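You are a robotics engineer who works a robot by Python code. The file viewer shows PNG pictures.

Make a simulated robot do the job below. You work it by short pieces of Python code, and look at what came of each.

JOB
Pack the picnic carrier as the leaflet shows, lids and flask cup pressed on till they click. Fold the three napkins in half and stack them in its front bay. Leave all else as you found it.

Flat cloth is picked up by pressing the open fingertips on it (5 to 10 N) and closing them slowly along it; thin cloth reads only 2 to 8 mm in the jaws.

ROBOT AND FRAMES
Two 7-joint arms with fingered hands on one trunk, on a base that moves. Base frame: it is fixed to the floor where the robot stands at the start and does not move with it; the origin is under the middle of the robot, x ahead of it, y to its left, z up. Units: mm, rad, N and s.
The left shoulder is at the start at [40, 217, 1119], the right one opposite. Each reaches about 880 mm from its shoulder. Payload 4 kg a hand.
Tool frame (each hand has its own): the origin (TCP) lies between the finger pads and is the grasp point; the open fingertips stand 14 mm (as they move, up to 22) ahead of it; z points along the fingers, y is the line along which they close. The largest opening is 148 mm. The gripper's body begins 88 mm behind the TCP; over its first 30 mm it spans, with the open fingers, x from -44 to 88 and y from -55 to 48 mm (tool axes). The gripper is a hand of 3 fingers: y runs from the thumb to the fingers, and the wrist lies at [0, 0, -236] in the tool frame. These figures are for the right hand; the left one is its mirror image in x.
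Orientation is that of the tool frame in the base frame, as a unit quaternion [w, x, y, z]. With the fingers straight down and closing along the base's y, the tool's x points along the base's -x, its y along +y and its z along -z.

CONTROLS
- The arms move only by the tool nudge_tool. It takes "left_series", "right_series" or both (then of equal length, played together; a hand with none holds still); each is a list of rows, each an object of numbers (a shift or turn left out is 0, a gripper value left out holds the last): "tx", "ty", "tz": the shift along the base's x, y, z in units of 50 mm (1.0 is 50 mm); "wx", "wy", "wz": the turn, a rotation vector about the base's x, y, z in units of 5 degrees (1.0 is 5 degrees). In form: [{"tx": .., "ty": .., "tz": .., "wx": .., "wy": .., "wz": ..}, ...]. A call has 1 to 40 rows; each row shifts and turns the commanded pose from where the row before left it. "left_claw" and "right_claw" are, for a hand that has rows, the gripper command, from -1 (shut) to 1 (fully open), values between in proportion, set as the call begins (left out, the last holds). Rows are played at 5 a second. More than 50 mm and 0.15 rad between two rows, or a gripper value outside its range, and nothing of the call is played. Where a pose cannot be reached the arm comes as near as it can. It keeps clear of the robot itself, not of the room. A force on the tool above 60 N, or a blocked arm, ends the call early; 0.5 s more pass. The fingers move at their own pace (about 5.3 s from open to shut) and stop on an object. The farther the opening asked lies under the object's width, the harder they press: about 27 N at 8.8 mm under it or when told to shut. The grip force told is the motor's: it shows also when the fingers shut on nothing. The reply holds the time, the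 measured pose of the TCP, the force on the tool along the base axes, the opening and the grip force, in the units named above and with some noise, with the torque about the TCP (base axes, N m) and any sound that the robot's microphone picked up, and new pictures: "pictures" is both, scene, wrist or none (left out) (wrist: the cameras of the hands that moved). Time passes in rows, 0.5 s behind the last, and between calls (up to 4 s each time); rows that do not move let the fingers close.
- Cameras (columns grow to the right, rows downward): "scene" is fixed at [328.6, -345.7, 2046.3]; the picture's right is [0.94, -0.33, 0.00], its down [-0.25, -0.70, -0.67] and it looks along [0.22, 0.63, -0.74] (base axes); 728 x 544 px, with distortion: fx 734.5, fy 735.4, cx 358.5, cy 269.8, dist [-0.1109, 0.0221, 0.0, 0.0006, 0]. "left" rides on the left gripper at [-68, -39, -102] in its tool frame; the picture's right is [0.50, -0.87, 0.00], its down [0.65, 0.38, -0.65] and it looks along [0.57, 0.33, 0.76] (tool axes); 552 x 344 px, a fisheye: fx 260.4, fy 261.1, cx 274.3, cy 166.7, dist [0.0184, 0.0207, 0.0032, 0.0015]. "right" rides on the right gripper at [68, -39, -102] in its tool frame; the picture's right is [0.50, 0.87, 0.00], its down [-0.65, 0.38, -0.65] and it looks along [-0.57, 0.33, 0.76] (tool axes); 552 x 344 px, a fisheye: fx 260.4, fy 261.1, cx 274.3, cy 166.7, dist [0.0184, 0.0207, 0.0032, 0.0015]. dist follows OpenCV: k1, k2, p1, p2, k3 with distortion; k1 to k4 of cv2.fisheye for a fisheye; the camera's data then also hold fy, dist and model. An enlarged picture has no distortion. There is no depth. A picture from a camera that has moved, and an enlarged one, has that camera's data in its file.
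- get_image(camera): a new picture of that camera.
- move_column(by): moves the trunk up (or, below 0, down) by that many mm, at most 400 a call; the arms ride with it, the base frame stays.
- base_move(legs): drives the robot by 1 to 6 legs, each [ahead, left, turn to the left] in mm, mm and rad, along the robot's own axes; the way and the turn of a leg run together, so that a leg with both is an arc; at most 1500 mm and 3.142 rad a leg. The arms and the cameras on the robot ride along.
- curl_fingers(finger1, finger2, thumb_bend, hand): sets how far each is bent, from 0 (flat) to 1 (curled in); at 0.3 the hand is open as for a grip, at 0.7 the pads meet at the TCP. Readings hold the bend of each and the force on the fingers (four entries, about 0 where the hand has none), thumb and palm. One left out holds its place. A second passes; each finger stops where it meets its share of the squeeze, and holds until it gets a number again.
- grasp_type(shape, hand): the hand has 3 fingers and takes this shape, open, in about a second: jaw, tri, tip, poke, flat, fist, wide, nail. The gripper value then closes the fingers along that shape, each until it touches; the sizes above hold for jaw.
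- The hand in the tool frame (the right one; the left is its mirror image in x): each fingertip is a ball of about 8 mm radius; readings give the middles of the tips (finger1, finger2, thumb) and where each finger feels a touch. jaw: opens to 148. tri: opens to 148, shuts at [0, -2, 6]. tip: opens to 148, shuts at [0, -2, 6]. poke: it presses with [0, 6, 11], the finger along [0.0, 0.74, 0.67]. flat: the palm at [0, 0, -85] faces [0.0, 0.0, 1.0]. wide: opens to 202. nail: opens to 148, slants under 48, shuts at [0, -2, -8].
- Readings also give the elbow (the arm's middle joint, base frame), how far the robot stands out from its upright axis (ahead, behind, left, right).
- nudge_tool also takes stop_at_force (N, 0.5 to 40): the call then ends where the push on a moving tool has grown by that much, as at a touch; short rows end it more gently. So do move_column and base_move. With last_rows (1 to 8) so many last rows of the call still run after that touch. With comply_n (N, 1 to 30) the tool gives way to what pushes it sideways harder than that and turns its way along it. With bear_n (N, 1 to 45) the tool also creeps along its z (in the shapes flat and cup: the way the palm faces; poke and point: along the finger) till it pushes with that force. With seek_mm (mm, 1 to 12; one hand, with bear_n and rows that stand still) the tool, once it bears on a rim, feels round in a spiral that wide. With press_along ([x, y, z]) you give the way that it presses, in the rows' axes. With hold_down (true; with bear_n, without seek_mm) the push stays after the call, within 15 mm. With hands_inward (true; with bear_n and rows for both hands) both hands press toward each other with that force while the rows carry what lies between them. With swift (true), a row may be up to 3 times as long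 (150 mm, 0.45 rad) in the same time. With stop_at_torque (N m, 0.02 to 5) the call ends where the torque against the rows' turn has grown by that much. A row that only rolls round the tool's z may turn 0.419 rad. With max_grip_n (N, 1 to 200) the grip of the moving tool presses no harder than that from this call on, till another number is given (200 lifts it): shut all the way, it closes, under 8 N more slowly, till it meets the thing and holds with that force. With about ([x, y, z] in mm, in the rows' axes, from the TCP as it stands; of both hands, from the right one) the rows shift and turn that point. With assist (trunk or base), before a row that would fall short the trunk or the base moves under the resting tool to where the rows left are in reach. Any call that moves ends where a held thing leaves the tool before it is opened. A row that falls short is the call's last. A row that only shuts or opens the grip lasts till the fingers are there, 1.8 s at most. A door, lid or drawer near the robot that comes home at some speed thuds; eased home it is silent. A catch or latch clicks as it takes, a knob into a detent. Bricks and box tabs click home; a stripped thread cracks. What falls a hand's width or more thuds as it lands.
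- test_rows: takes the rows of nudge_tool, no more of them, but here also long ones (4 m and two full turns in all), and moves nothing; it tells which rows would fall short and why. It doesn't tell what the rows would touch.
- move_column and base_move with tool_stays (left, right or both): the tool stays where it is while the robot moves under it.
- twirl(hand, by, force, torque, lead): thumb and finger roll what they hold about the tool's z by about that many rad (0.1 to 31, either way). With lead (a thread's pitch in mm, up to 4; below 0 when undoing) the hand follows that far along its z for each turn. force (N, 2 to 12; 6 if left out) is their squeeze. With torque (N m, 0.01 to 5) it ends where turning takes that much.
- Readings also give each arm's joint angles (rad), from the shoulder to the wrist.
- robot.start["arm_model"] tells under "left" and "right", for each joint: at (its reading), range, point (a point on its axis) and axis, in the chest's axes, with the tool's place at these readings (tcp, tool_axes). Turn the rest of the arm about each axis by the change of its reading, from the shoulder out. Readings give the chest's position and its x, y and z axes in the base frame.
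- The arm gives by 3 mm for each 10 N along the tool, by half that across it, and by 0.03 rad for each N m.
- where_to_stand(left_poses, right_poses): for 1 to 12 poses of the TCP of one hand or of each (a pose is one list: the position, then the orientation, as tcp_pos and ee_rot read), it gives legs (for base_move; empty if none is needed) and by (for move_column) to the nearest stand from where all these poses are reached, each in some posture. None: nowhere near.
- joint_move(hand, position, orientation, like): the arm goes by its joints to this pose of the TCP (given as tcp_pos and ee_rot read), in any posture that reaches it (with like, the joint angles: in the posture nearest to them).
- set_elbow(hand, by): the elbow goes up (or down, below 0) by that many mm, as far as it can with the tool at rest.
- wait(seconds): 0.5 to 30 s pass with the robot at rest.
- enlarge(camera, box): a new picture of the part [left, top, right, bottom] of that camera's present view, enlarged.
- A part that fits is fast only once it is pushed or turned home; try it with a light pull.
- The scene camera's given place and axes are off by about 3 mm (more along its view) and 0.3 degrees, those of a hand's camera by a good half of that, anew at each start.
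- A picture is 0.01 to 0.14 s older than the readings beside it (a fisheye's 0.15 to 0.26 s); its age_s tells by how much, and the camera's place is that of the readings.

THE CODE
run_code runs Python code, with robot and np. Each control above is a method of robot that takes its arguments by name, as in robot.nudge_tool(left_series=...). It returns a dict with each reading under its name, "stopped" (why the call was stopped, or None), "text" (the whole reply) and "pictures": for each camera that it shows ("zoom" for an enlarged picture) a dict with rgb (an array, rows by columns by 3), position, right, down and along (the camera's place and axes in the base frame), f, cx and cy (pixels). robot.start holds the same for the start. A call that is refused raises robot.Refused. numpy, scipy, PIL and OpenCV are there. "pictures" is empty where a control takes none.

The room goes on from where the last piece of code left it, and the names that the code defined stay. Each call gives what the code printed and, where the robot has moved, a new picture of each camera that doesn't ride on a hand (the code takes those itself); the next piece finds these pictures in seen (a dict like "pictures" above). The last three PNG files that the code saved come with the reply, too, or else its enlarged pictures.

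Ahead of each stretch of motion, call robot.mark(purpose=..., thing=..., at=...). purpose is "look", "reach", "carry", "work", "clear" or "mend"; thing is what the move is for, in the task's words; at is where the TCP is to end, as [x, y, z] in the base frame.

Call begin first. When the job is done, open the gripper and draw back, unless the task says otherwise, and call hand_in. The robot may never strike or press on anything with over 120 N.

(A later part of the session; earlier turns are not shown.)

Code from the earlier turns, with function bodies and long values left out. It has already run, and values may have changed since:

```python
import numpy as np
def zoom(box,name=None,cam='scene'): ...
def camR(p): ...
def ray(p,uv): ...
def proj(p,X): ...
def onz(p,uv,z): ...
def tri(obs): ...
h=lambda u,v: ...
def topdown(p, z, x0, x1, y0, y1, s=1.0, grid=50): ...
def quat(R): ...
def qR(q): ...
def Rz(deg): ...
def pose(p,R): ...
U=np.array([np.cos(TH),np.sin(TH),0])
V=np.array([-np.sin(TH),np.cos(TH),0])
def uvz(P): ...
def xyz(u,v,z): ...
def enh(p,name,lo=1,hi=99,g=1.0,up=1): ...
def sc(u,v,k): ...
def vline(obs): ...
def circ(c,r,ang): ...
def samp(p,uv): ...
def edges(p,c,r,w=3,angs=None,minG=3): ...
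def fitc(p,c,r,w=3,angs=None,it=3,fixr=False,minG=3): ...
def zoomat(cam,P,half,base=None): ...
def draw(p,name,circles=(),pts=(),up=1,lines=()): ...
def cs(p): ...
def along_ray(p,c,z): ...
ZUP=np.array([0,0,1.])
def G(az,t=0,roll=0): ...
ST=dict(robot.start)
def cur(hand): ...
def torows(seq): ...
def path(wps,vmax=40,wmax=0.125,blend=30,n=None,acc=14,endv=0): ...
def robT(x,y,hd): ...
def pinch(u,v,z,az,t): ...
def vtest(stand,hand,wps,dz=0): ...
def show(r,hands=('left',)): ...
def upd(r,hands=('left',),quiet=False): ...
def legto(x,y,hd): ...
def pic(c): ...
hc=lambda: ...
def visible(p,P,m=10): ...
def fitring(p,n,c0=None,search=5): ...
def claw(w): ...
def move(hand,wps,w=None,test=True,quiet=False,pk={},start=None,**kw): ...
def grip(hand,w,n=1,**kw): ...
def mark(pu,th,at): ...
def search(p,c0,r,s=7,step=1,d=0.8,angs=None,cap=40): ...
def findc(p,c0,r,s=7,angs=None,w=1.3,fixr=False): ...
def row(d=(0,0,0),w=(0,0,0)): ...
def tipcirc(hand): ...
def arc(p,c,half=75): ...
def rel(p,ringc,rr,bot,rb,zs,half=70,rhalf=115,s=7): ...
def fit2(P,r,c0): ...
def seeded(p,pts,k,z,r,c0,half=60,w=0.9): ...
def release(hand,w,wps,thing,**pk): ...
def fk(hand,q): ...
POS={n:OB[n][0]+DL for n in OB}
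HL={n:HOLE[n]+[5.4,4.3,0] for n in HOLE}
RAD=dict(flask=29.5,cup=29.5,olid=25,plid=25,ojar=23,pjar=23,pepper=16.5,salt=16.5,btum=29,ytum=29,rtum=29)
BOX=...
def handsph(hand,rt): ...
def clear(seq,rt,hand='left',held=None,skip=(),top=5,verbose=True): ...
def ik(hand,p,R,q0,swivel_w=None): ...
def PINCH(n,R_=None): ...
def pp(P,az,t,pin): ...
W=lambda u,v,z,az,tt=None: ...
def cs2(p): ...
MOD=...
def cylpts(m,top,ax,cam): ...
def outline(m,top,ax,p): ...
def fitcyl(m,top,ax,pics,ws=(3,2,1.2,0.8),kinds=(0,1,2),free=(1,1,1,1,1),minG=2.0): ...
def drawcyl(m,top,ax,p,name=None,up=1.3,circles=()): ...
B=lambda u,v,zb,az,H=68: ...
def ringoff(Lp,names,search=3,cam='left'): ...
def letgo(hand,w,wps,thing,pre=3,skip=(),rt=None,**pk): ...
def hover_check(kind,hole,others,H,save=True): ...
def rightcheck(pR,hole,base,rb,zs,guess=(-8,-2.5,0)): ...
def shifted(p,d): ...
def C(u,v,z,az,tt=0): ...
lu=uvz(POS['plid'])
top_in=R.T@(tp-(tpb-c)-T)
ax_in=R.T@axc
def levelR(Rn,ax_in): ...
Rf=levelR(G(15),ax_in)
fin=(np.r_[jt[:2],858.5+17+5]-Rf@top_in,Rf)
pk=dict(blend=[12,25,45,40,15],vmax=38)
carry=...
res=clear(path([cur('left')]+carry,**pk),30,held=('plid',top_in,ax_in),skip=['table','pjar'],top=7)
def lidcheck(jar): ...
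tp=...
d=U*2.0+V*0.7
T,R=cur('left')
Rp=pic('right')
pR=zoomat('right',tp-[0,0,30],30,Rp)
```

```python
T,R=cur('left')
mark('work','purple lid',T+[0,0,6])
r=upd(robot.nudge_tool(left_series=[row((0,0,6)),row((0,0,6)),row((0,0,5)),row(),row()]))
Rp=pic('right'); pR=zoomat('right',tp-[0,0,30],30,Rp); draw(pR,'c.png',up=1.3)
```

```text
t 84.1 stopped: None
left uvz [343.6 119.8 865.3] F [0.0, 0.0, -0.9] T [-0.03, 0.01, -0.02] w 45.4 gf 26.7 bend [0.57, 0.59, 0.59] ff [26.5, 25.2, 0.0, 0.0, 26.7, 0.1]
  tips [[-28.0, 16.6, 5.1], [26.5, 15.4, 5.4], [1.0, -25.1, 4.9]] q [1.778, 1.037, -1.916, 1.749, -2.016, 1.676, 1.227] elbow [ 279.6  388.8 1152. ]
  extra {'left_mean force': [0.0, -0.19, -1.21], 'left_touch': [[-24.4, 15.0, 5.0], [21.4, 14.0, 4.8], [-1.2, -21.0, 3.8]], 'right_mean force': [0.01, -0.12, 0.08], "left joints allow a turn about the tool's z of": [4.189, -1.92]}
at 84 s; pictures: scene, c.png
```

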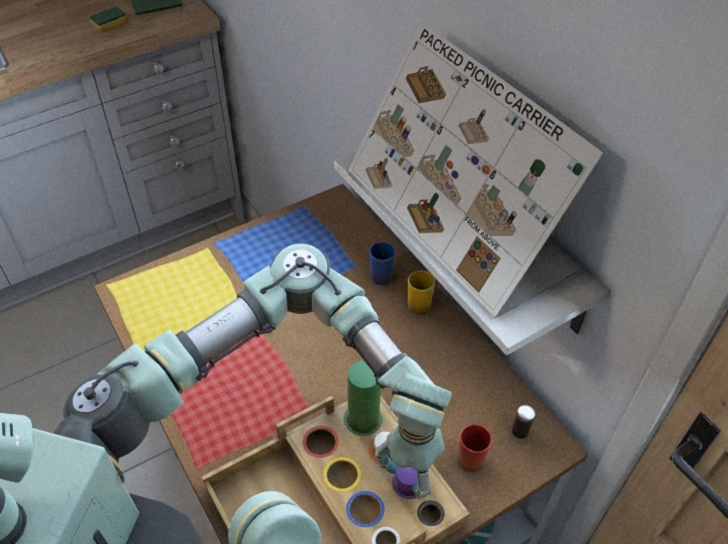

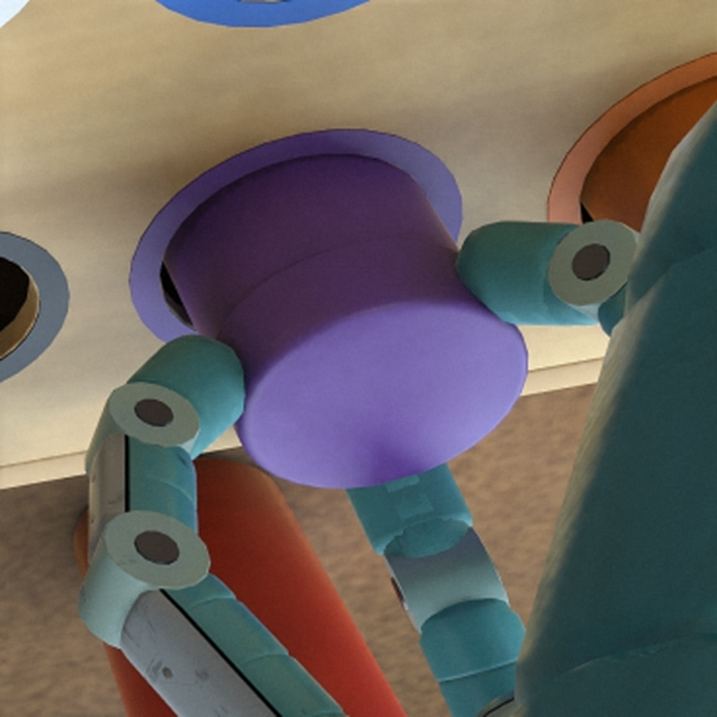

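```python
mark('work','purple lid',cur('left')[0]+[0,0,-5])
r=upd(robot.nudge_tool(left_series=[row((0,0,-3)),row((0,0,-2.3))]))
POS.pop('plid'); POS['pjar']=np.r_[POS['pjar'][:2],863.5]; RAD['pjar']=25
T,R=cur('left'); r=letgo('left',72,[(T+[0,0,45],R)],'purple lid',pre=1)
POS['olid']=np.array([651.4,644.7,796.3]); lu=uvz(POS['olid']); ju=uvz(POS['ojar'])
for az in (-105,-90,-80,-70,-60,-45,-30):
    print(az,end=''); w=C(lu[0],lu[1],791,az); clear([w,w],45,skip=['table','olid'],top=3)
for az in (-110,-100,-90,-80,-70,-60):
    print(az,end=''); w=C(ju[0],ju[1],854,az); clear([w,w],41,skip=['ojar','deck'],top=3)
```

```text
t 84.8 stopped: None
left uvz [344.7 119.4 860.8] F [0.0, 0.2, -1.0] T [-0.02, -0.01, 0.01] w 45.4 gf 26.7 bend [0.57, 0.59, 0.59] ff [26.5, 25.0, 0.0, 0.1, 26.7, 0.1]
  tips [[-28.0, 16.6, 5.1], [26.5, 15.4, 5.4], [1.0, -25.1, 4.9]] q [1.768, 1.035, -1.915, 1.744, -2.018, 1.665, 1.23] elbow [ 280.4  387.6 1150. ]
  extra {'left_touch': [[-23.7, 15.8, 5.9], [20.6, 14.7, 4.8], [-1.1, -20.7, 4.2]], "left joints allow a turn about the tool's z of": [4.189, -1.92]}
  clearance: [(11, 'pjar', 'f1', 1.0), (17, 'deck', 'f2', 0.0), (20, 'ojar', 'f1', 0.7), (27, 'flask', 'cam', 1.0), (41, 'hR', 'f2', 0.0)] of 4
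t 87.2 stopped: None
left uvz [344.3 119.7 905.9] F [-0.3, 0.1, -0.4] T [-0.02, -0.06, -0.02] w 71.7 gf 0.1 bend [0.51, 0.51, 0.51] ff [0.1, 0.1, 0.0, 0.1, 0.0, 0.1]
  tips [[-37.6, 22.7, 6.0], [36.6, 22.2, 5.1], [-0.4, -44.5, 6.6]] q [1.866, 1.037, -1.908, 1.744, -2.004, 1.775, 1.171] elbow [ 277.   391.3 1170. ]
  extra {"left joints allow a turn about the tool's z of": [4.189, -1.92]}
-105  clearance: [(13, 'btum', 'f1', 1.0), (47, 'ytum', 'cam', 0.0), (49, 'shelf', 'wrist', 1.0)] of 1
-90  clearance: [(18, 'btum', 'f1', 0.0), (44, 'ytum', 'cam', 1.0), (49, 'shelf', 'wrist', 1.0)] of 1
-80  clearance: [(26, 'btum', 'f1', 0.0), (47, 'ytum', 'cam', 0.0), (49, 'shelf', 'wrist', 1.0)] of 1
-70  clearance: [(25, 'btum', 'cam', 0.0), (49, 'shelf', 'wrist', 1.0), (54, 'ytum', 'cam', 1.0)] of 1
-60  clearance: [(20, 'btum', 'cam', 0.0), (49, 'shelf', 'wrist', 1.0), (64, 'ytum', 'cam', 0.0)] of 1
-45  clearance: [(19, 'btum', 'cam', 1.0), (49, 'shelf', 'wrist', 1.0), (63, 'ytum', 'th', 1.0)] of 1
-30  clearance: [(21, 'btum', 'cam', 0.0), (49, 'shelf', 'wrist', 1.0), (60, 'ytum', 'th', 0.0)] of 1
-110  clearance: [(4, 'pjar', 'th', 1.0), (6, 'flask', 'palm', 0.0), (62, 'salt', 'f1', 1.0)] of 1
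-100  clearance: [(-1, 'pjar', 'th', 0.0), (9, 'flask', 'palm', 1.0), (58, 'salt', 'f1', 1.0)] of 1
-90  clearance: [(-2, 'pjar', 'th', 1.0), (9, 'flask', 'palm', 1.0), (56, 'salt', 'f1', 0.0)] of 1
-80  clearance: [(-1, 'pjar', 'th', 0.0), (9, 'flask', 'palm', 1.0), (57, 'salt', 'f1', 1.0)] of 1
-70  clearance: [(3, 'pjar', 'th', 0.0), (6, 'flask', 'palm', 0.0), (60, 'salt', 'f1', 1.0)] of 1
-60  clearance: [(-3, 'flask', 'f1', 1.0), (9, 'pjar', 'th', 0.0), (65, 'salt', 'f1', 1.0)] of 1
at 87 s; pictures: scene
```

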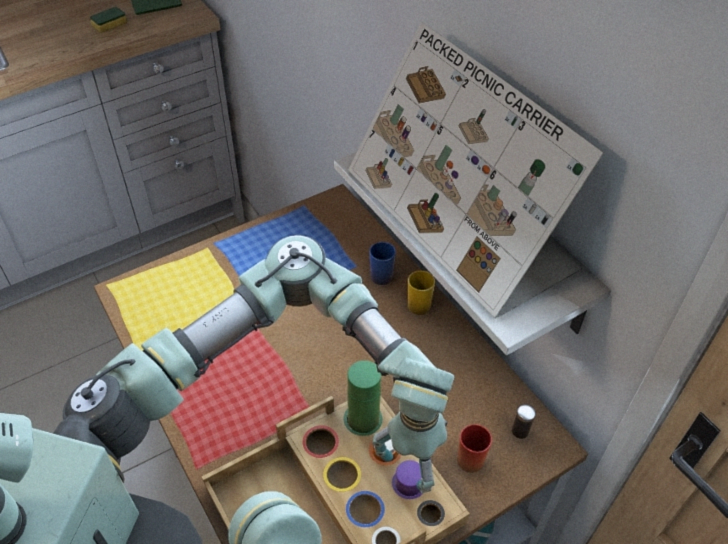

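```python
T,R=cur('left'); Lp=pic('left')
p=zoomat('left',POS['pjar'],60,Lp); c,rr,q,E=findc(p,POS['pjar'],24.6,s=3); print('pjar lid',uvz(c),rr,q)
Rg=G(-80); tg=np.r_[POS['olid'][:2],795.8]-Rg@[0,4,0]
reach=[(xyz(325,135,1018),G(0)),(xyz(335,370,1015),G(-40)),(xyz(415,535,830),G(-78)),(tg+[0,0,26],Rg),(tg,Rg)]
pk=dict(blend=[50,50,30,14])
res=clear(path([cur('left')]+reach,**pk),46,skip=['table'],top=6)
if res[0][0]>=9:
    mark('reach','orange lid',tg)
    r=move('left',reach,w=76,pk=pk)
    T,R=cur('left'); Lp=pic('left')
    p=zoomat('left',POS['olid'],80,Lp); c,rr,q,E=findc(p,POS['olid'],24.6,s=4); print('lid top',uvz(c),rr,q,'tool',R.T@(c-T))
    tpb,axb,q=fitcyl(MOD['lid'],c,ZUP,[p]); print('before',uvz(tpb),'tilt',np.degrees([axb@U,axb@V]),q)
    draw(Lp,'b.png',[(c,rr)]+[(POS[n],RAD[n]) for n in ('btum','ytum')],pts=[T+R@np.array(x) for x in ST['left_fingertips']],up=2)
    pS=cs2(zoomat('scene',POS['ojar']-[0,0,10],45)); cj,rr,q,E=findc(pS,POS['ojar'],20,s=4); print('ojar by scene',uvz(cj),rr,q); draw(pS,'c.png',[(cj,rr)],up=1.3)
```

```text
pjar lid [341.7 119.7 863.5] 25.00559203557359 0.9
  clearance: [(13, 'olid', 'f1', 18.3), (24, 'btum', 'f1', 20.0), (25, 'flask', 'th', 8.3), (25, 'shelf', 'wrist', 18.0), (34, 'pjar', 'f2', 0.0), (42, 'ojar', 'f1', 0.0)] of 21
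t 92.0 stopped: None
left uvz [468.2 560.7 794.8] F [0.0, -0.2, 0.1] T [0.04, -0.01, 0.02] w 75.6 gf 0.0 bend [0.5, 0.49, 0.5] ff [0.0, 0.0, 0.1, 0.0, 0.0, 0.0]
  tips [[-39.8, 22.5, 5.7], [39.5, 22.9, 5.5], [0.1, -45.9, 6.4]] q [2.018, 1.6, -2.347, 0.97, -1.836, 1.529, -1.707] elbow [ 193.3  569.2 1105. ]
  extra {"left joints allow a turn about the tool's z of": [1.222, -4.712]}
  rows 21 err [ 1.4  0.6 -1. ] [-0.1 -0.1  0.1]
lid top [467.7 563.5 796.3] 24.579642921947755 0.9666666666666667 tool [ 0.1  2.9 -1.5]
before [466.6 563.7 795. ] tilt [ 0.2 -0.9] 0.9
ojar by scene [339.3 196.2 858.5] 19.95388311547721 0.9
at 92 s; pictures: scene, b.png, c.png
```

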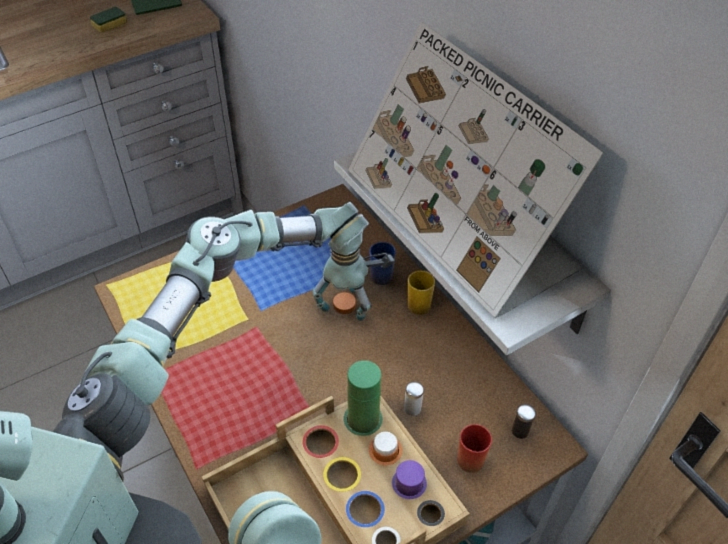

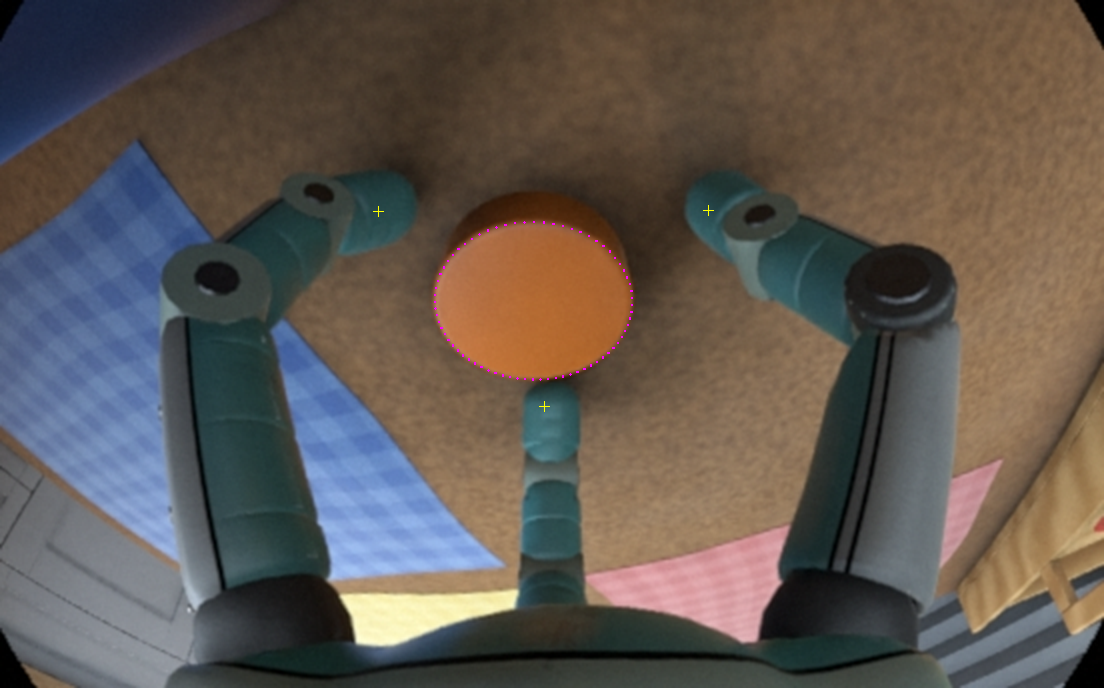

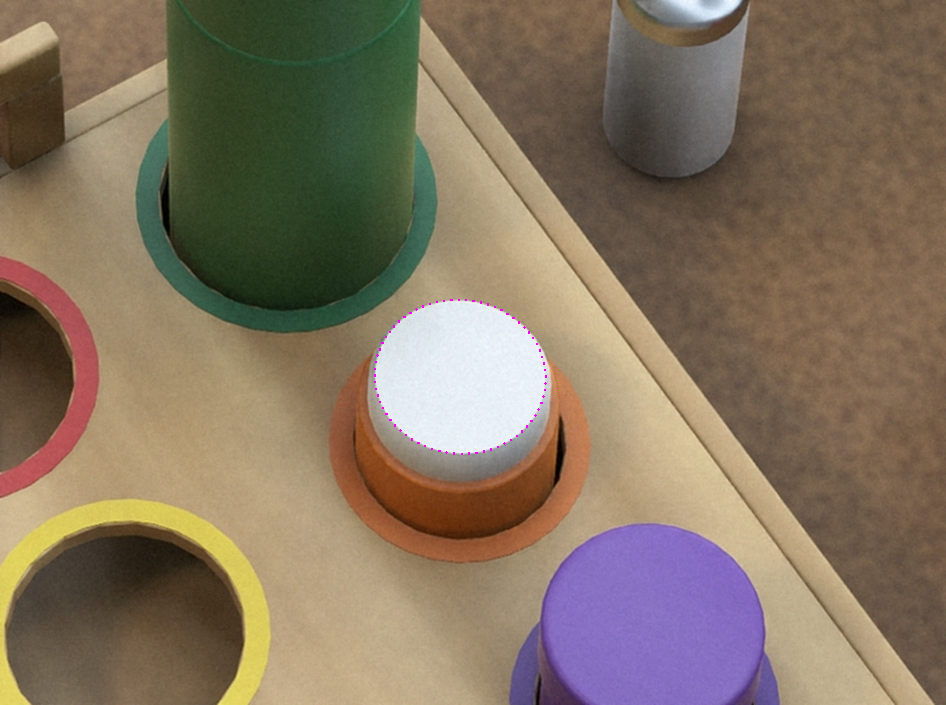

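```python
T,R=cur('left')
mark('reach','orange lid',T+R@[0,-2.5,0])
r=upd(robot.nudge_tool(left_series=[row(R@[0,-2.5,0]+[0,0,0.6])]+[row()]*6,left_claw=-1))
T,R=cur('left'); Lp=pic('left')
pL=zoomat('left',c,80,Lp); tp,ax,q=fitcyl(MOD['lid'],c,ZUP,[pL]); print(uvz(tp),'tilt',np.degrees([ax@U,ax@V]),q,'tool',R.T@(tp-T)); drawcyl(MOD['lid'],tp,ax,pL,'a.png')
axc=ax-(axb-ZUP); axc/=np.linalg.norm(axc); top_in=R.T@(tp-(tpb-c)-T); ax_in=R.T@axc; print('top_in',top_in,'ax_in',np.degrees(ax_in[:2]))
Rf=G(-80); jt=POS['ojar']
fin=(np.r_[jt[:2],858.5+17+5]-Rf@top_in,Rf); fu=uvz(fin[0])
carry=[(T+[0,0,24],Rf),(xyz(405,535,838),Rf),(xyz(335,400,1022),Rf),(xyz(335,fu[1]-22,1022),Rf),(xyz(fu[0],fu[1]-18,900),Rf),fin]
pk=dict(blend=[14,30,50,45,14],vmax=40)
res=clear(path([cur('left')]+carry,**pk),30,held=('olid',top_in,ax_in),skip=['table','ojar'],top=7)
```

```text
t 94.7 stopped: None
left uvz [467.5 557.6 795.7] F [-0.3, 0.2, -0.1] T [-0.04, -0.05, 0.01] w 40.6 gf 27.0 bend [0.57, 0.56, 0.63] ff [22.1, 26.0, 0.1, 0.0, 22.8, 0.0]
  tips [[-28.2, 16.4, 4.9], [30.7, 16.3, 4.9], [0.2, -18.9, 4.2]] q [2.021, 1.606, -2.337, 0.988, -1.854, 1.536, -1.693] elbow [ 191.5  570.5 1105. ]
  extra {'left_mean force': [-0.14, 0.1, 0.13], 'left_touch': [[-23.4, 15.8, 3.5], [26.3, 15.5, 5.6], [1.4, -14.4, 4.3]], 'right_mean force': [0.04, -0.17, -0.06], "left joints allow a turn about the tool's z of": [1.222, -4.712]}
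[464.2 565.5 796.5] tilt [-0.6 -0. ] 0.75 tool [ 1.9  8.3 -0.8]
top_in [ 0.9  8.  -2.1] ax_in [0.5 0.8]
  clearance: [(8, 'pjar', 'th', 22.0), (20, 'flask', 'palm', 22.0), (21, 'flask', 'held', 22.0), (22, 'pjar', 'held', 20.3), (25, 'shelf', 'wrist', 2.0), (29, 'btum', 'f1', 1.0), (34, 'deck', 'held', 22.0)] of 22
at 95 s; pictures: scene, a.png
```

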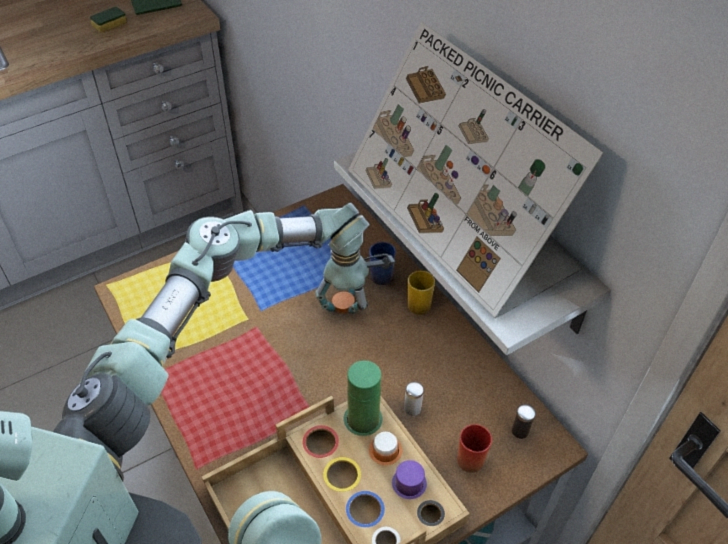

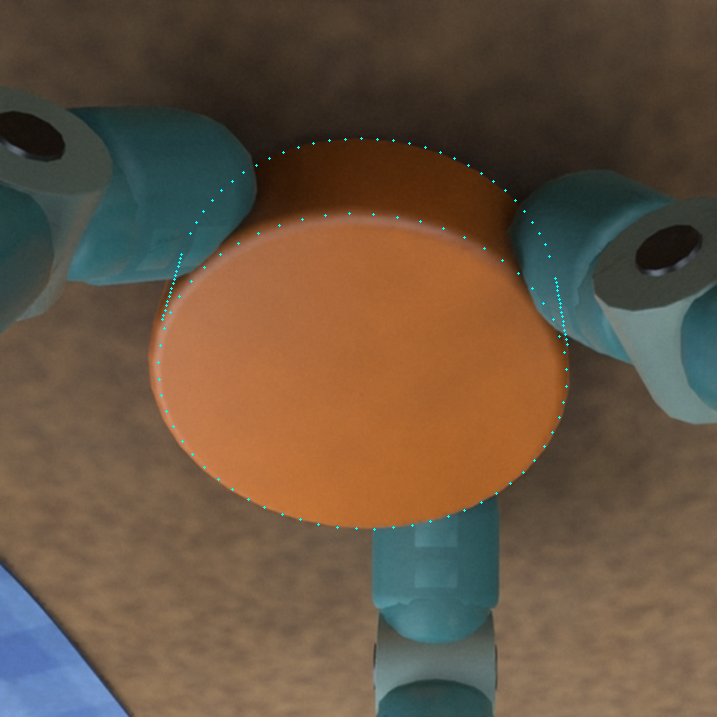

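```python
mark('carry','orange lid',fin[0]-[0,0,15])
r=move('left',carry,pk=pk)
tp,ax,Lp,pL,pS,pR=lidcheck('ojar')
```

```text
t 100.7 stopped: None
left uvz [341.5 189.9 878.6] F [0.1, -0.1, 0.1] T [0.04, 0.0, 0.02] w 39.8 gf 21.3 bend [0.57, 0.56, 0.63] ff [24.3, 27.5, 0.1, 0.0, 18.2, 0.0]
  tips [[-27.5, 16.6, 5.6], [29.9, 16.8, 5.4], [-0.1, -19.2, 4.4]] q [1.33, 1.237, -1.269, 1.868, -2.314, 2.046, -0.682] elbow [ 261.   458.8 1093. ]
  extra {'left_touch': [[-23.8, 14.8, 3.8], [26.1, 14.6, 5.9], [0.9, -13.6, 4.5]], "left joints allow a turn about the tool's z of": [2.443, -4.014]}
  rows 22 err [-0.8  0.7  0.2] [0.1 0.  0. ]
lid [338.4 198.5 879.3] tilt [1.  0.5] 0.71 vs planned [-1.   0.8 -1.4]
jar [339.9 196.7 858.5]
at 101 s; pictures: scene, a.png, b.png, c.png
```

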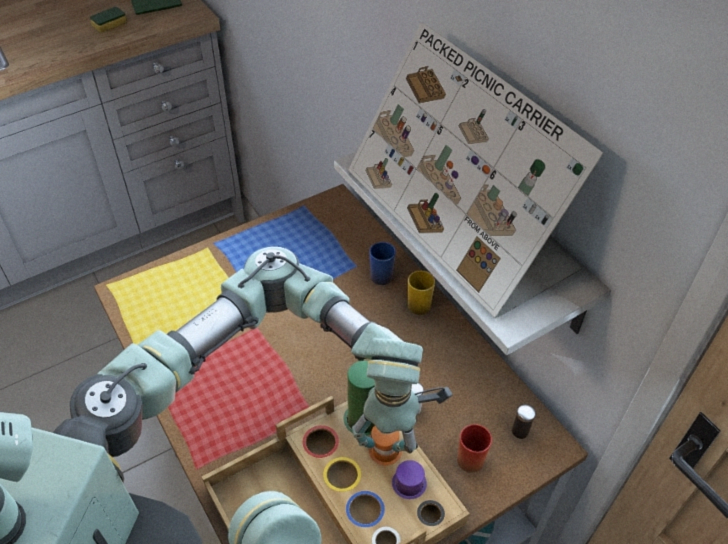

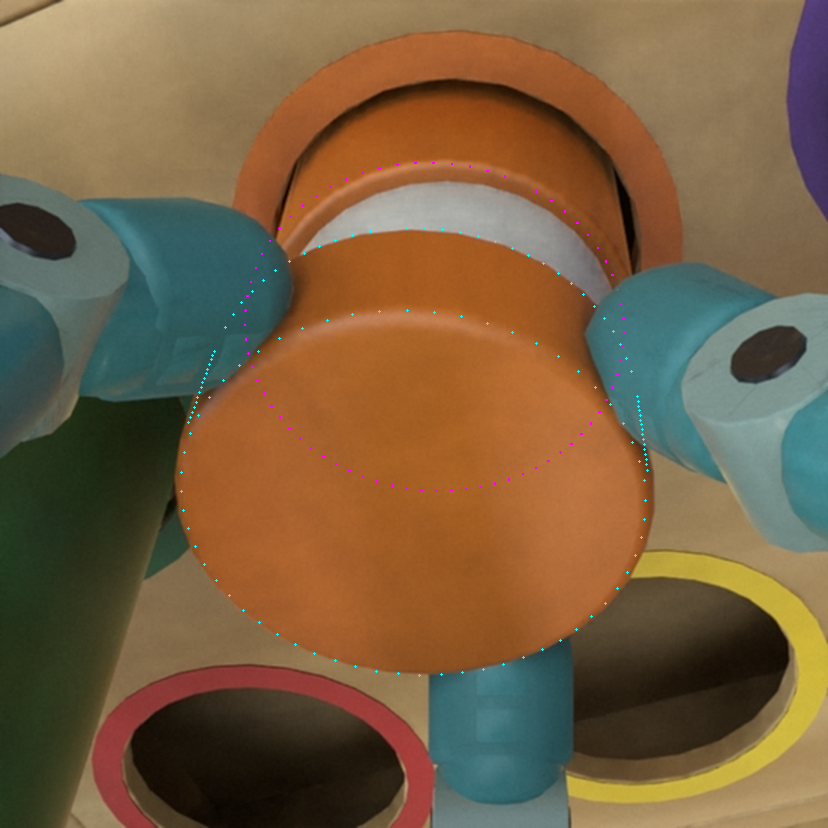

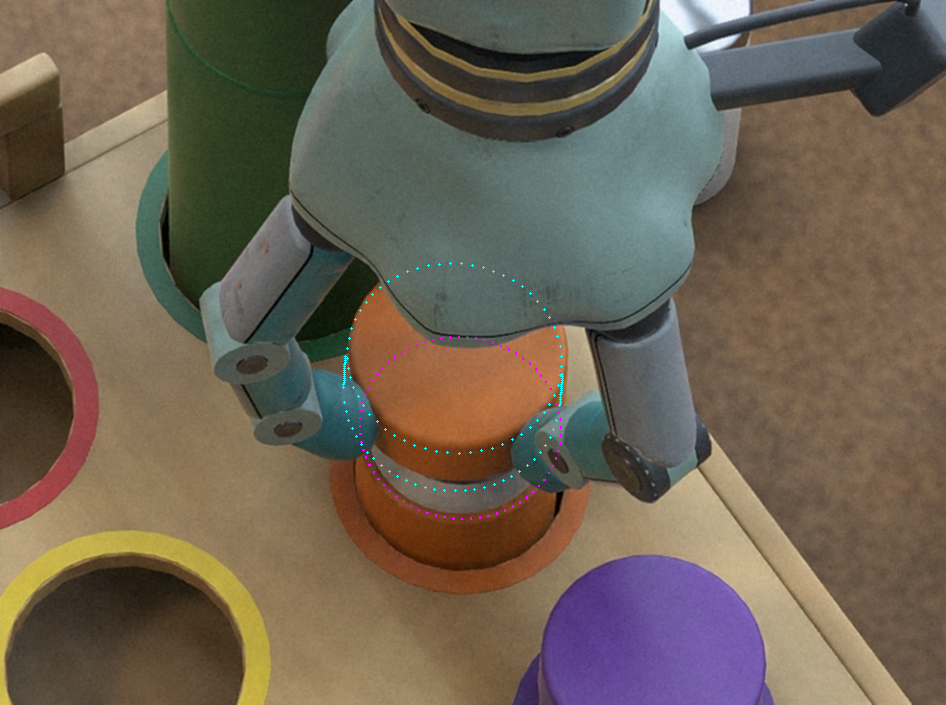

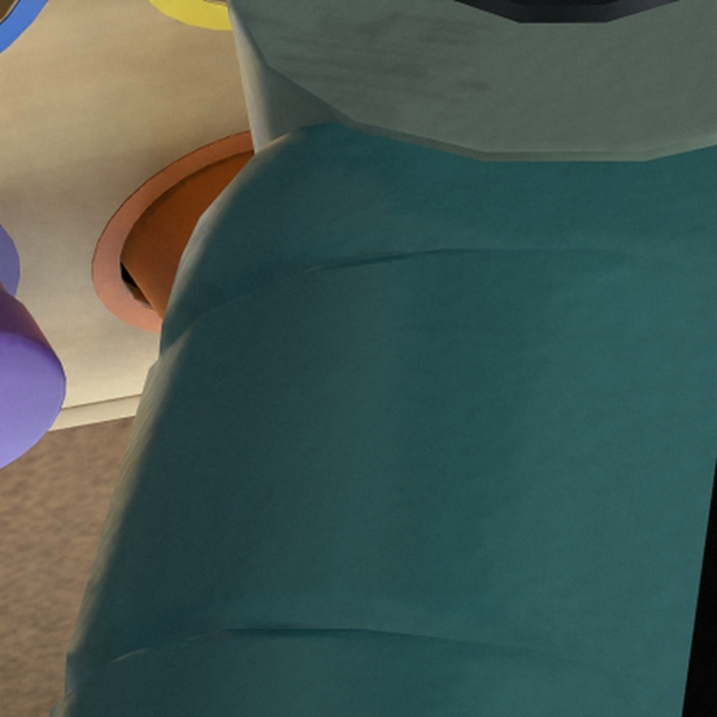

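```python
T,R=cur('left'); d=U*0.4-V*2.2
mark('carry','orange lid',T+d-[0,0,17])
r=upd(robot.nudge_tool(left_series=[row(d+[0,0,-1])]+[row((0,0,-2.5))]*9,stop_at_force=6))
T,R=cur('left'); print('lid top',uvz(T+R@top_in))
pS=cs2(zoomat('scene',tp-[0,0,25],45)); draw(pS,'c.png',up=1.3)
```

```text
t 103.4 stopped: stopped in row 10 (left hand): the force on the tool changed by as much as was asked; the commanded pose now lies on the row's line, as far along as the tool got
left uvz [342.6 187.5 861.3] F [-0.6, -0.9, 1.6] T [0.07, -0.01, 0.02] w 40.6 gf 27.0 bend [0.57, 0.56, 0.63] ff [25.0, 29.8, 0.1, 0.0, 17.7, 0.0]
  tips [[-27.5, 16.6, 5.6], [29.2, 16.8, 4.7], [-0.1, -19.2, 4.4]] q [1.288, 1.229, -1.269, 1.855, -2.313, 1.997, -0.661] elbow [ 260.6  456.8 1086. ]
  extra {'left_touch': [[-24.0, 16.1, 4.7], [25.2, 16.0, 5.3], [1.4, -14.4, 4.0]], "left joints allow a turn about the tool's z of": [2.443, -4.014], 'stopped in row 10 (left hand)': "the force on the tool changed by as much as was asked; the commanded pose now lies on the row's line, as far along as the tool got"}
lid top [340.3 195.2 863.4]
at 103 s; pictures: scene, c.png
```

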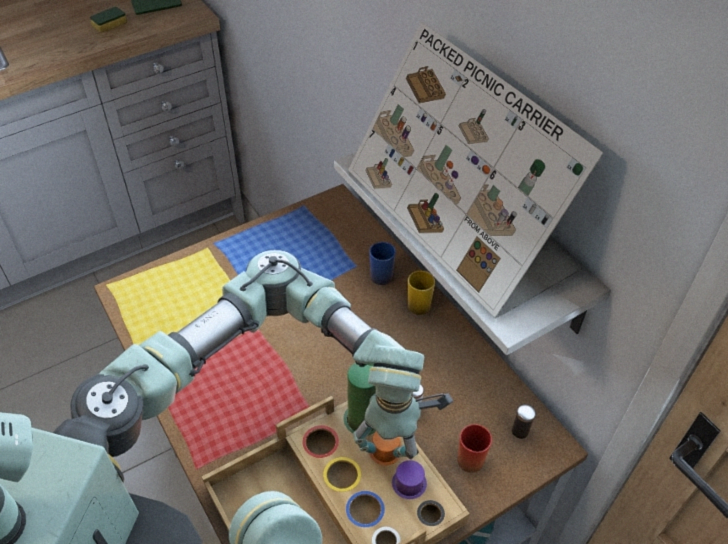

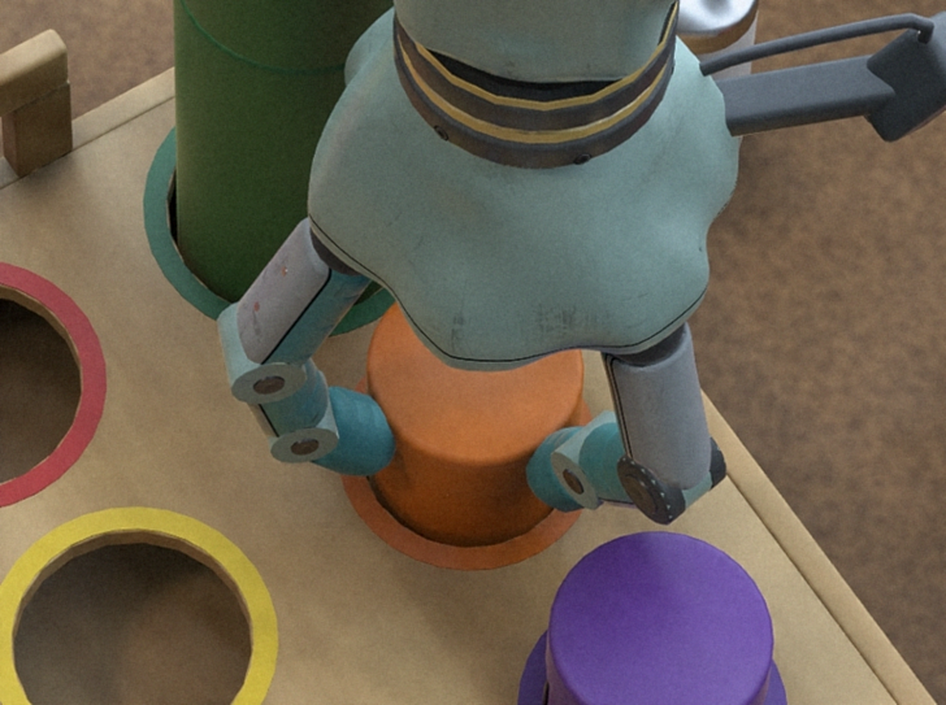

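```python
T,R=cur('left')
mark('work','orange lid',T+[0,0,-2])
r=upd(robot.nudge_tool(left_series=[row((0,0,-1.5))]*8,stop_at_force=30))
if r.get('heard')=='snap' and not r['stopped']:
    mark('work','orange lid',T+[0,0,4])
    r=upd(robot.nudge_tool(left_series=[row((0,0,6)),row((0,0,6)),row((0,0,5)),row(),row()]))
pS=cs2(zoomat('scene',tp-[0,0,25],45)); draw(pS,'c.png',up=1.3)
```

```text
t 105.3 stopped: None
left uvz [342.3 187.3 859.2] F [0.1, 0.2, 20.8] T [0.24, 0.1, 0.04] w 41.4 gf 26.9 bend [0.58, 0.57, 0.63] ff [25.5, 29.6, 0.0, 0.0, 26.4, 0.0]
  tips [[-27.8, 15.8, 4.9], [30.4, 17.2, 4.4], [-0.7, -19.1, 4.6]] q [1.276, 1.229, -1.267, 1.852, -2.314, 1.983, -0.654] elbow [ 260.6  456.8 1085. ]
  extra {'left_touch': [[-24.1, 15.0, 4.3], [26.0, 15.4, 4.2], [2.0, -15.3, 4.1]], "left joints allow a turn about the tool's z of": [2.443, -4.014]}
at 105 s; pictures: scene, c.png
```

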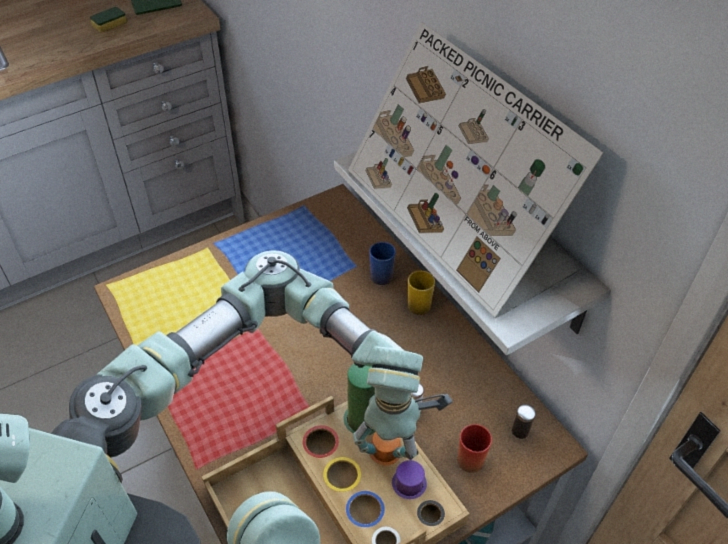

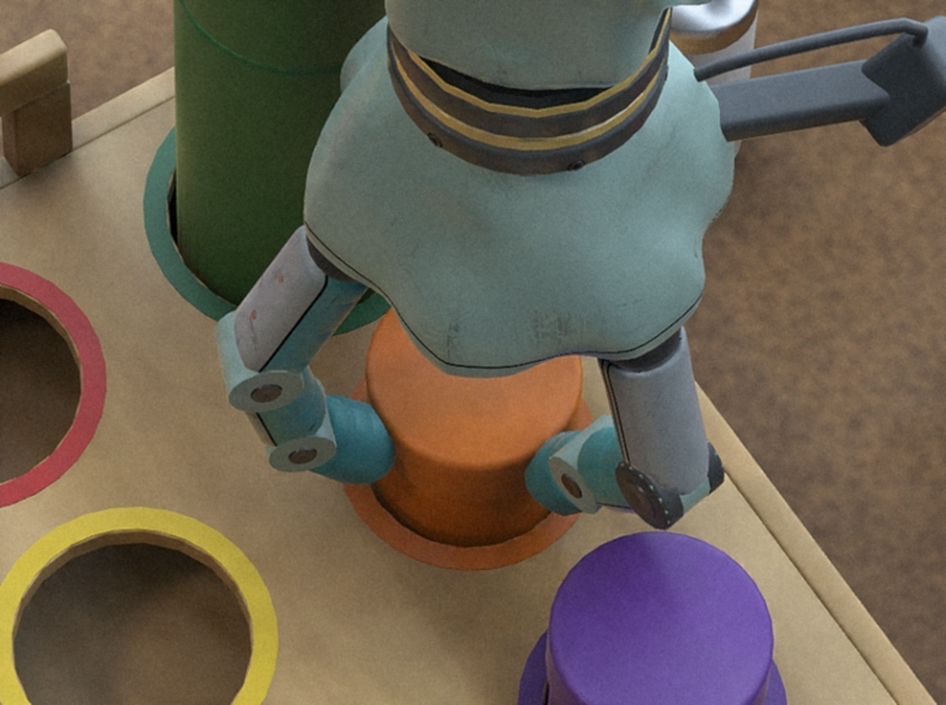

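```python
T,R=cur('left')
mark('work','orange lid',T+[0,0,-1])
r=upd(robot.nudge_tool(left_series=[row((0,0,-1.5))]*4))
pS=cs2(zoomat('scene',tp-[0,0,25],45)); draw(pS,'c.png',up=1.3)
```

```text
t 106.4 stopped: None
left uvz [342.4 186.4 857.7] F [-0.3, 1.6, 30.1] T [0.21, 0.19, 0.03] w 42.0 gf 26.9 bend [0.58, 0.57, 0.63] ff [26.5, 30.5, 0.1, 0.0, 27.2, 0.0]
  tips [[-28.4, 15.1, 4.2], [28.8, 17.6, 4.6], [-0.1, -17.1, 3.7]] q [1.271, 1.225, -1.265, 1.845, -2.314, 1.974, -0.653] elbow [ 261.3  455.6 1084. ]
  extra {'left_touch': [[-23.8, 15.2, 3.7], [24.8, 15.9, 4.9], [0.7, -15.0, 3.5]], "left joints allow a turn about the tool's z of": [2.443, -4.014], 'heard': 'snap'}
at 106 s; pictures: scene, c.png
```

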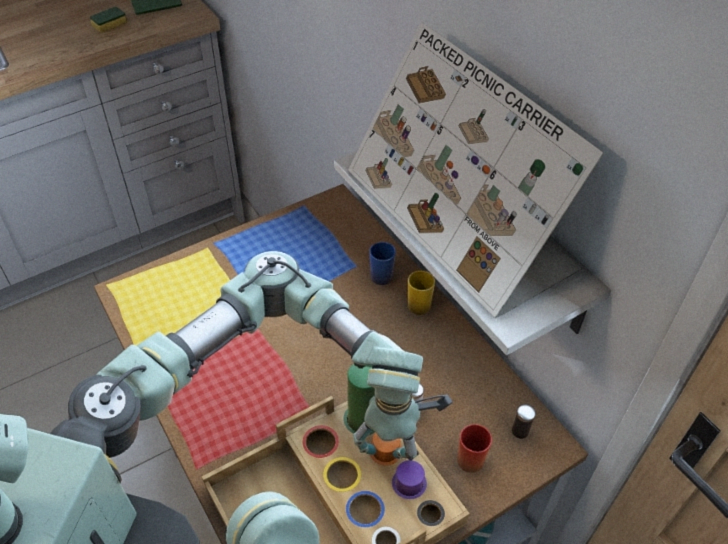

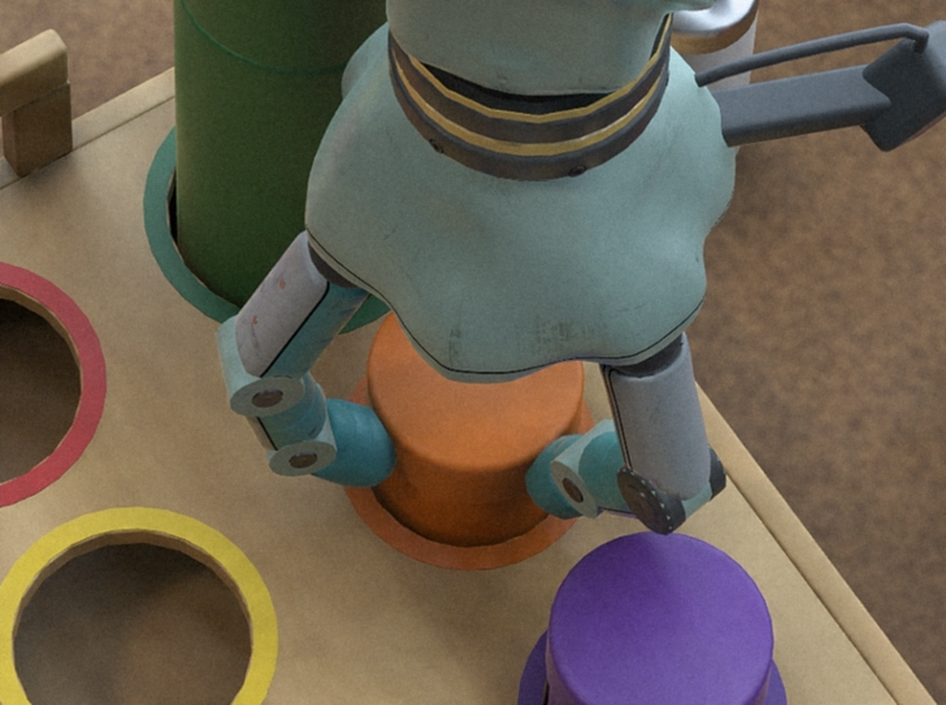

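```python
T,R=cur('left')
mark('work','orange lid',T+[0,0,6])
r=upd(robot.nudge_tool(left_series=[row((0,0,8)),row((0,0,8)),row((0,0,6)),row(),row()]))
pS=cs2(zoomat('scene',tp-[0,0,25],45)); draw(pS,'c.png',up=1.3)
Lp=pic('left'); pL=zoomat('left',tp-[0,0,30],80,Lp); draw(pL,'a.png',up=1.3)
```

```text
t 107.6 stopped: None
left uvz [341.9 187.8 864.2] F [-0.6, -0.4, -1.5] T [0.04, 0.03, 0.01] w 41.7 gf 26.7 bend [0.57, 0.56, 0.63] ff [23.8, 26.8, 0.0, 0.1, 25.1, 0.0]
  tips [[-28.4, 15.1, 4.2], [29.2, 16.5, 4.6], [-0.1, -17.1, 3.7]] q [1.293, 1.23, -1.267, 1.859, -2.313, 2.004, -0.661] elbow [ 260.6  456.8 1087. ]
  extra {'left_mean force': [-0.93, -0.41, -1.38], 'left_touch': [[-23.1, 15.0, 4.0], [25.6, 15.0, 4.8], [0.8, -13.9, 4.2]], 'right_mean force': [-0.13, 0.02, 0.2], "left joints allow a turn about the tool's z of": [2.443, -4.014]}
at 108 s; pictures: scene, c.png, a.png
```

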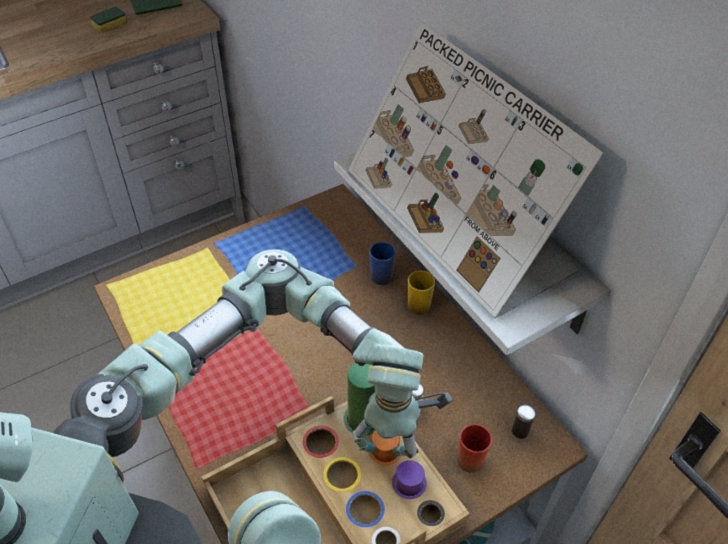

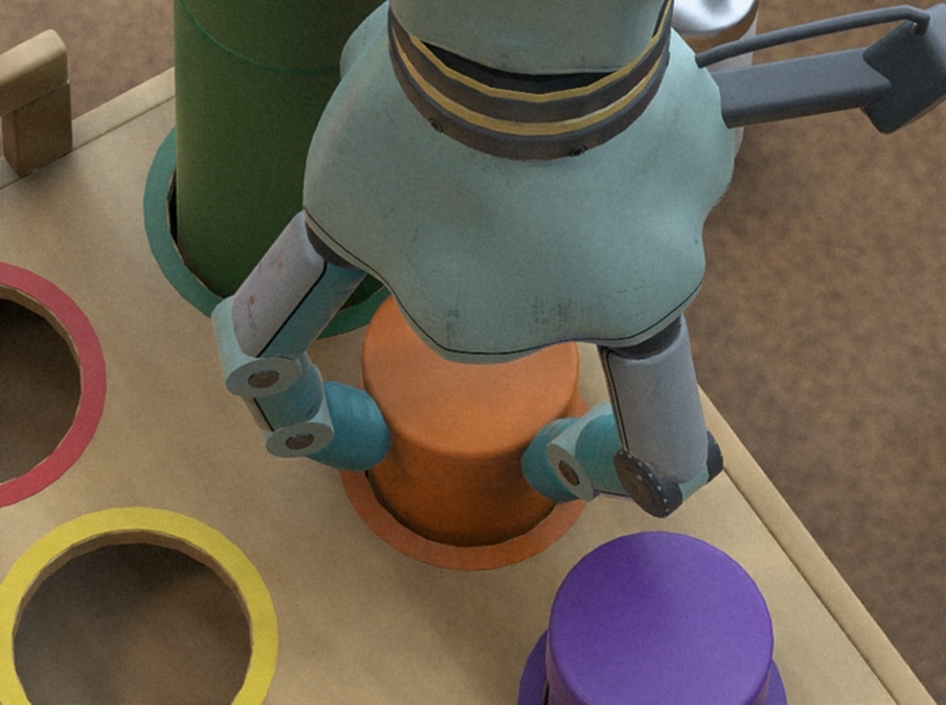

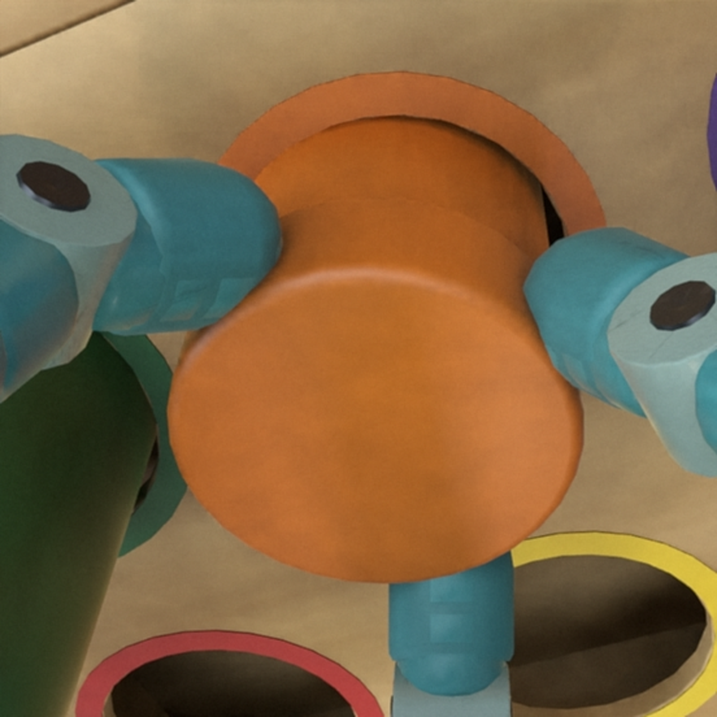

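```python
mark('work','orange lid',cur('left')[0]+[0,0,-4.5])
r=upd(robot.nudge_tool(left_series=[row((0,0,-2.5)),row((0,0,-2))]),quiet=True)
POS.pop('olid'); POS['ojar']=xyz(340,196,863.5); RAD['ojar']=25
T,R=cur('left'); mark('clear','orange lid',T+[0,0,45]-V*10)
r=upd(robot.curl_fingers(finger1=0.515,finger2=0.515,thumb_bend=0.575,hand='left'))
r=move('left',[(T+[0,0,22],R),(T+[0,0,48]-V*12,R)],pk=dict(blend=10))
BOX['hR']=([178,15,829],[308,25,865]); BOX['hL']=([178,313,829],[308,324,865])
pinS=np.array([0,10.5,9.5])
for hole in ('black','white'):
    hu=uvz(HL[hole])
    for tt in (25,38):
        out=[]
        for az in (-110,-90,-70,-50,-30,0,30,50,70,90):
            w=pp(xyz(hu[0],hu[1],850),az,tt,pinS); res=clear([w,w],[32,32,38],skip=['deck','table','floor'],verbose=False); out.append((az,)+res[0][:3])
        print(hole,tt,out)
for n in ('salt','pepper'):
    for tt in (25,38):
        out=[]
        for az in (-110,-90,-70,-50,-30,0,30,50):
            w=pp(np.r_[POS[n][:2],839],az,tt,pinS); res=clear([w,w],[40,40,40],skip=[n,'table'],verbose=False); out.append((az,)+res[0][:3])
        print(n,tt,out)
```

```text
t 109.9 stopped: None
left uvz [342.1 187.4 860.3] F [0.0, -0.1, 0.3] T [0.0, -0.03, 0.01] w 50.4 gf 0.0 bend [0.51, 0.51, 0.57] ff [0.0, 0.0, 0.0, 0.1, 0.1, 0.0]
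  tips [[-37.9, 21.6, 5.9], [37.4, 22.1, 5.3], [-0.3, -32.1, 6.0]] q [1.285, 1.229, -1.267, 1.859, -2.314, 1.993, -0.654] elbow [ 260.6  456.8 1086. ]
  extra {'left_mean force': [-0.07, -0.09, 0.12], 'right_mean force': [0.02, -0.03, 0.16]}
t 111.5 stopped: None
left uvz [342.3 175.8 908. ] F [-0.1, -0.1, -0.3] T [0.01, -0.02, -0.02] w 50.7 gf 0.0 bend [0.51, 0.51, 0.57] ff [0.1, 0.0, 0.0, 0.0, 0.1, 0.1]
  tips [[-37.0, 22.3, 5.2], [37.4, 22.1, 5.3], [-0.3, -32.1, 6.0]] q [1.417, 1.199, -1.279, 1.841, -2.332, 2.145, -0.721] elbow [ 267.2  444.2 1104. ]
  extra {"left joints allow a turn about the tool's z of": [2.443, -4.014]}
  rows 4 err [ 0.2  0.4 -0.1] [ 0.  -0.1 -0. ]
black 25 [(-110, 9, 'pjar', 'f2'), (-90, 24, 'pjar', 'f2'), (-70, 11, 'pjar', 'f1'), (-50, -1, 'pjar', 'f1'), (-30, -6, 'pjar', 'f1'), (0, 1, 'pjar', 'f1'), (30, 16, 'pjar', 'f1'), (50, 14, 'pjar', 'th'), (70, 4, 'pjar', 'th'), (90, -3, 'hR', 'f1')]
black 38 [(-110, 1, 'pjar', 'f2'), (-90, 18, 'pjar', 'f2'), (-70, 3, 'pjar', 'f1'), (-50, -7, 'pjar', 'f1'), (-30, -9, 'pjar', 'f1'), (0, -3, 'hR', 'f2'), (30, 16, 'pjar', 'f1'), (50, 16, 'hR', 'f1'), (70, 1, 'hR', 'f1'), (90, -8, 'hR', 'f1')]
white 25 [(-110, 4, 'hR', 'th'), (-90, 5, 'hR', 'th'), (-70, 4, 'hR', 'th'), (-50, 2, 'hR', 'th'), (-30, -6, 'hR', 'f2'), (0, -14, 'hR', 'f2'), (30, -14, 'hR', 'f2'), (50, -14, 'hR', 'f2'), (70, -11, 'hR', 'f2'), (90, -4, 'hR', 'f1')]
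white 38 [(-110, 11, 'hR', 'th'), (-90, 11, 'hR', 'th'), (-70, 11, 'hR', 'th'), (-50, 3, 'hR', 'f2'), (-30, -6, 'hR', 'f2'), (0, -14, 'hR', 'f2'), (30, -14, 'hR', 'f2'), (50, -13, 'hR', 'f2'), (70, -15, 'hR', 'f2'), (90, -10, 'hR', 'f1')]
salt 25 [(-110, 13, 'deck', 'f2'), (-90, 7, 'deck', 'f2'), (-70, 4, 'flask', 'f2'), (-50, 0, 'flask', 'f2'), (-30, -5, 'flask', 'palm'), (0, -10, 'flask', 'flange'), (30, -4, 'flask', 'palm'), (50, -1, 'flask', 'f1')]
salt 38 [(-110, 12, 'deck', 'f2'), (-90, 6, 'deck', 'f2'), (-70, 4, 'deck', 'f2'), (-50, -7, 'flask', 'f2'), (-30, -24, 'flask', 'palm'), (0, -40, 'flask', 'flange'), (30, -15, 'flask', 'palm'), (50, -13, 'flask', 'cam')]
pepper 25 [(-110, -31, 'brk1', 'flange'), (-90, -27, 'brk1', 'flange'), (-70, -11, 'brk1', 'flange'), (-50, 5, 'brk1', 'flange'), (-30, 12, 'brk1', 'cam'), (0, 14, 'brk1', 'cam'), (30, 20, 'shelf', 'wrist'), (50, 15, 'rtum', 'f1')]
pepper 38 [(-110, 3, 'brk1', 'flange'), (-90, 6, 'brk1', 'flange'), (-70, 14, 'brk1', 'flange'), (-50, 6, 'rtum', 'f2'), (-30, 14, 'rtum', 'f2'), (0, 29, 'brk1', 'cam'), (30, 14, 'rtum', 'f1'), (50, 6, 'rtum', 'f1')]
at 111 s; pictures: scene
```

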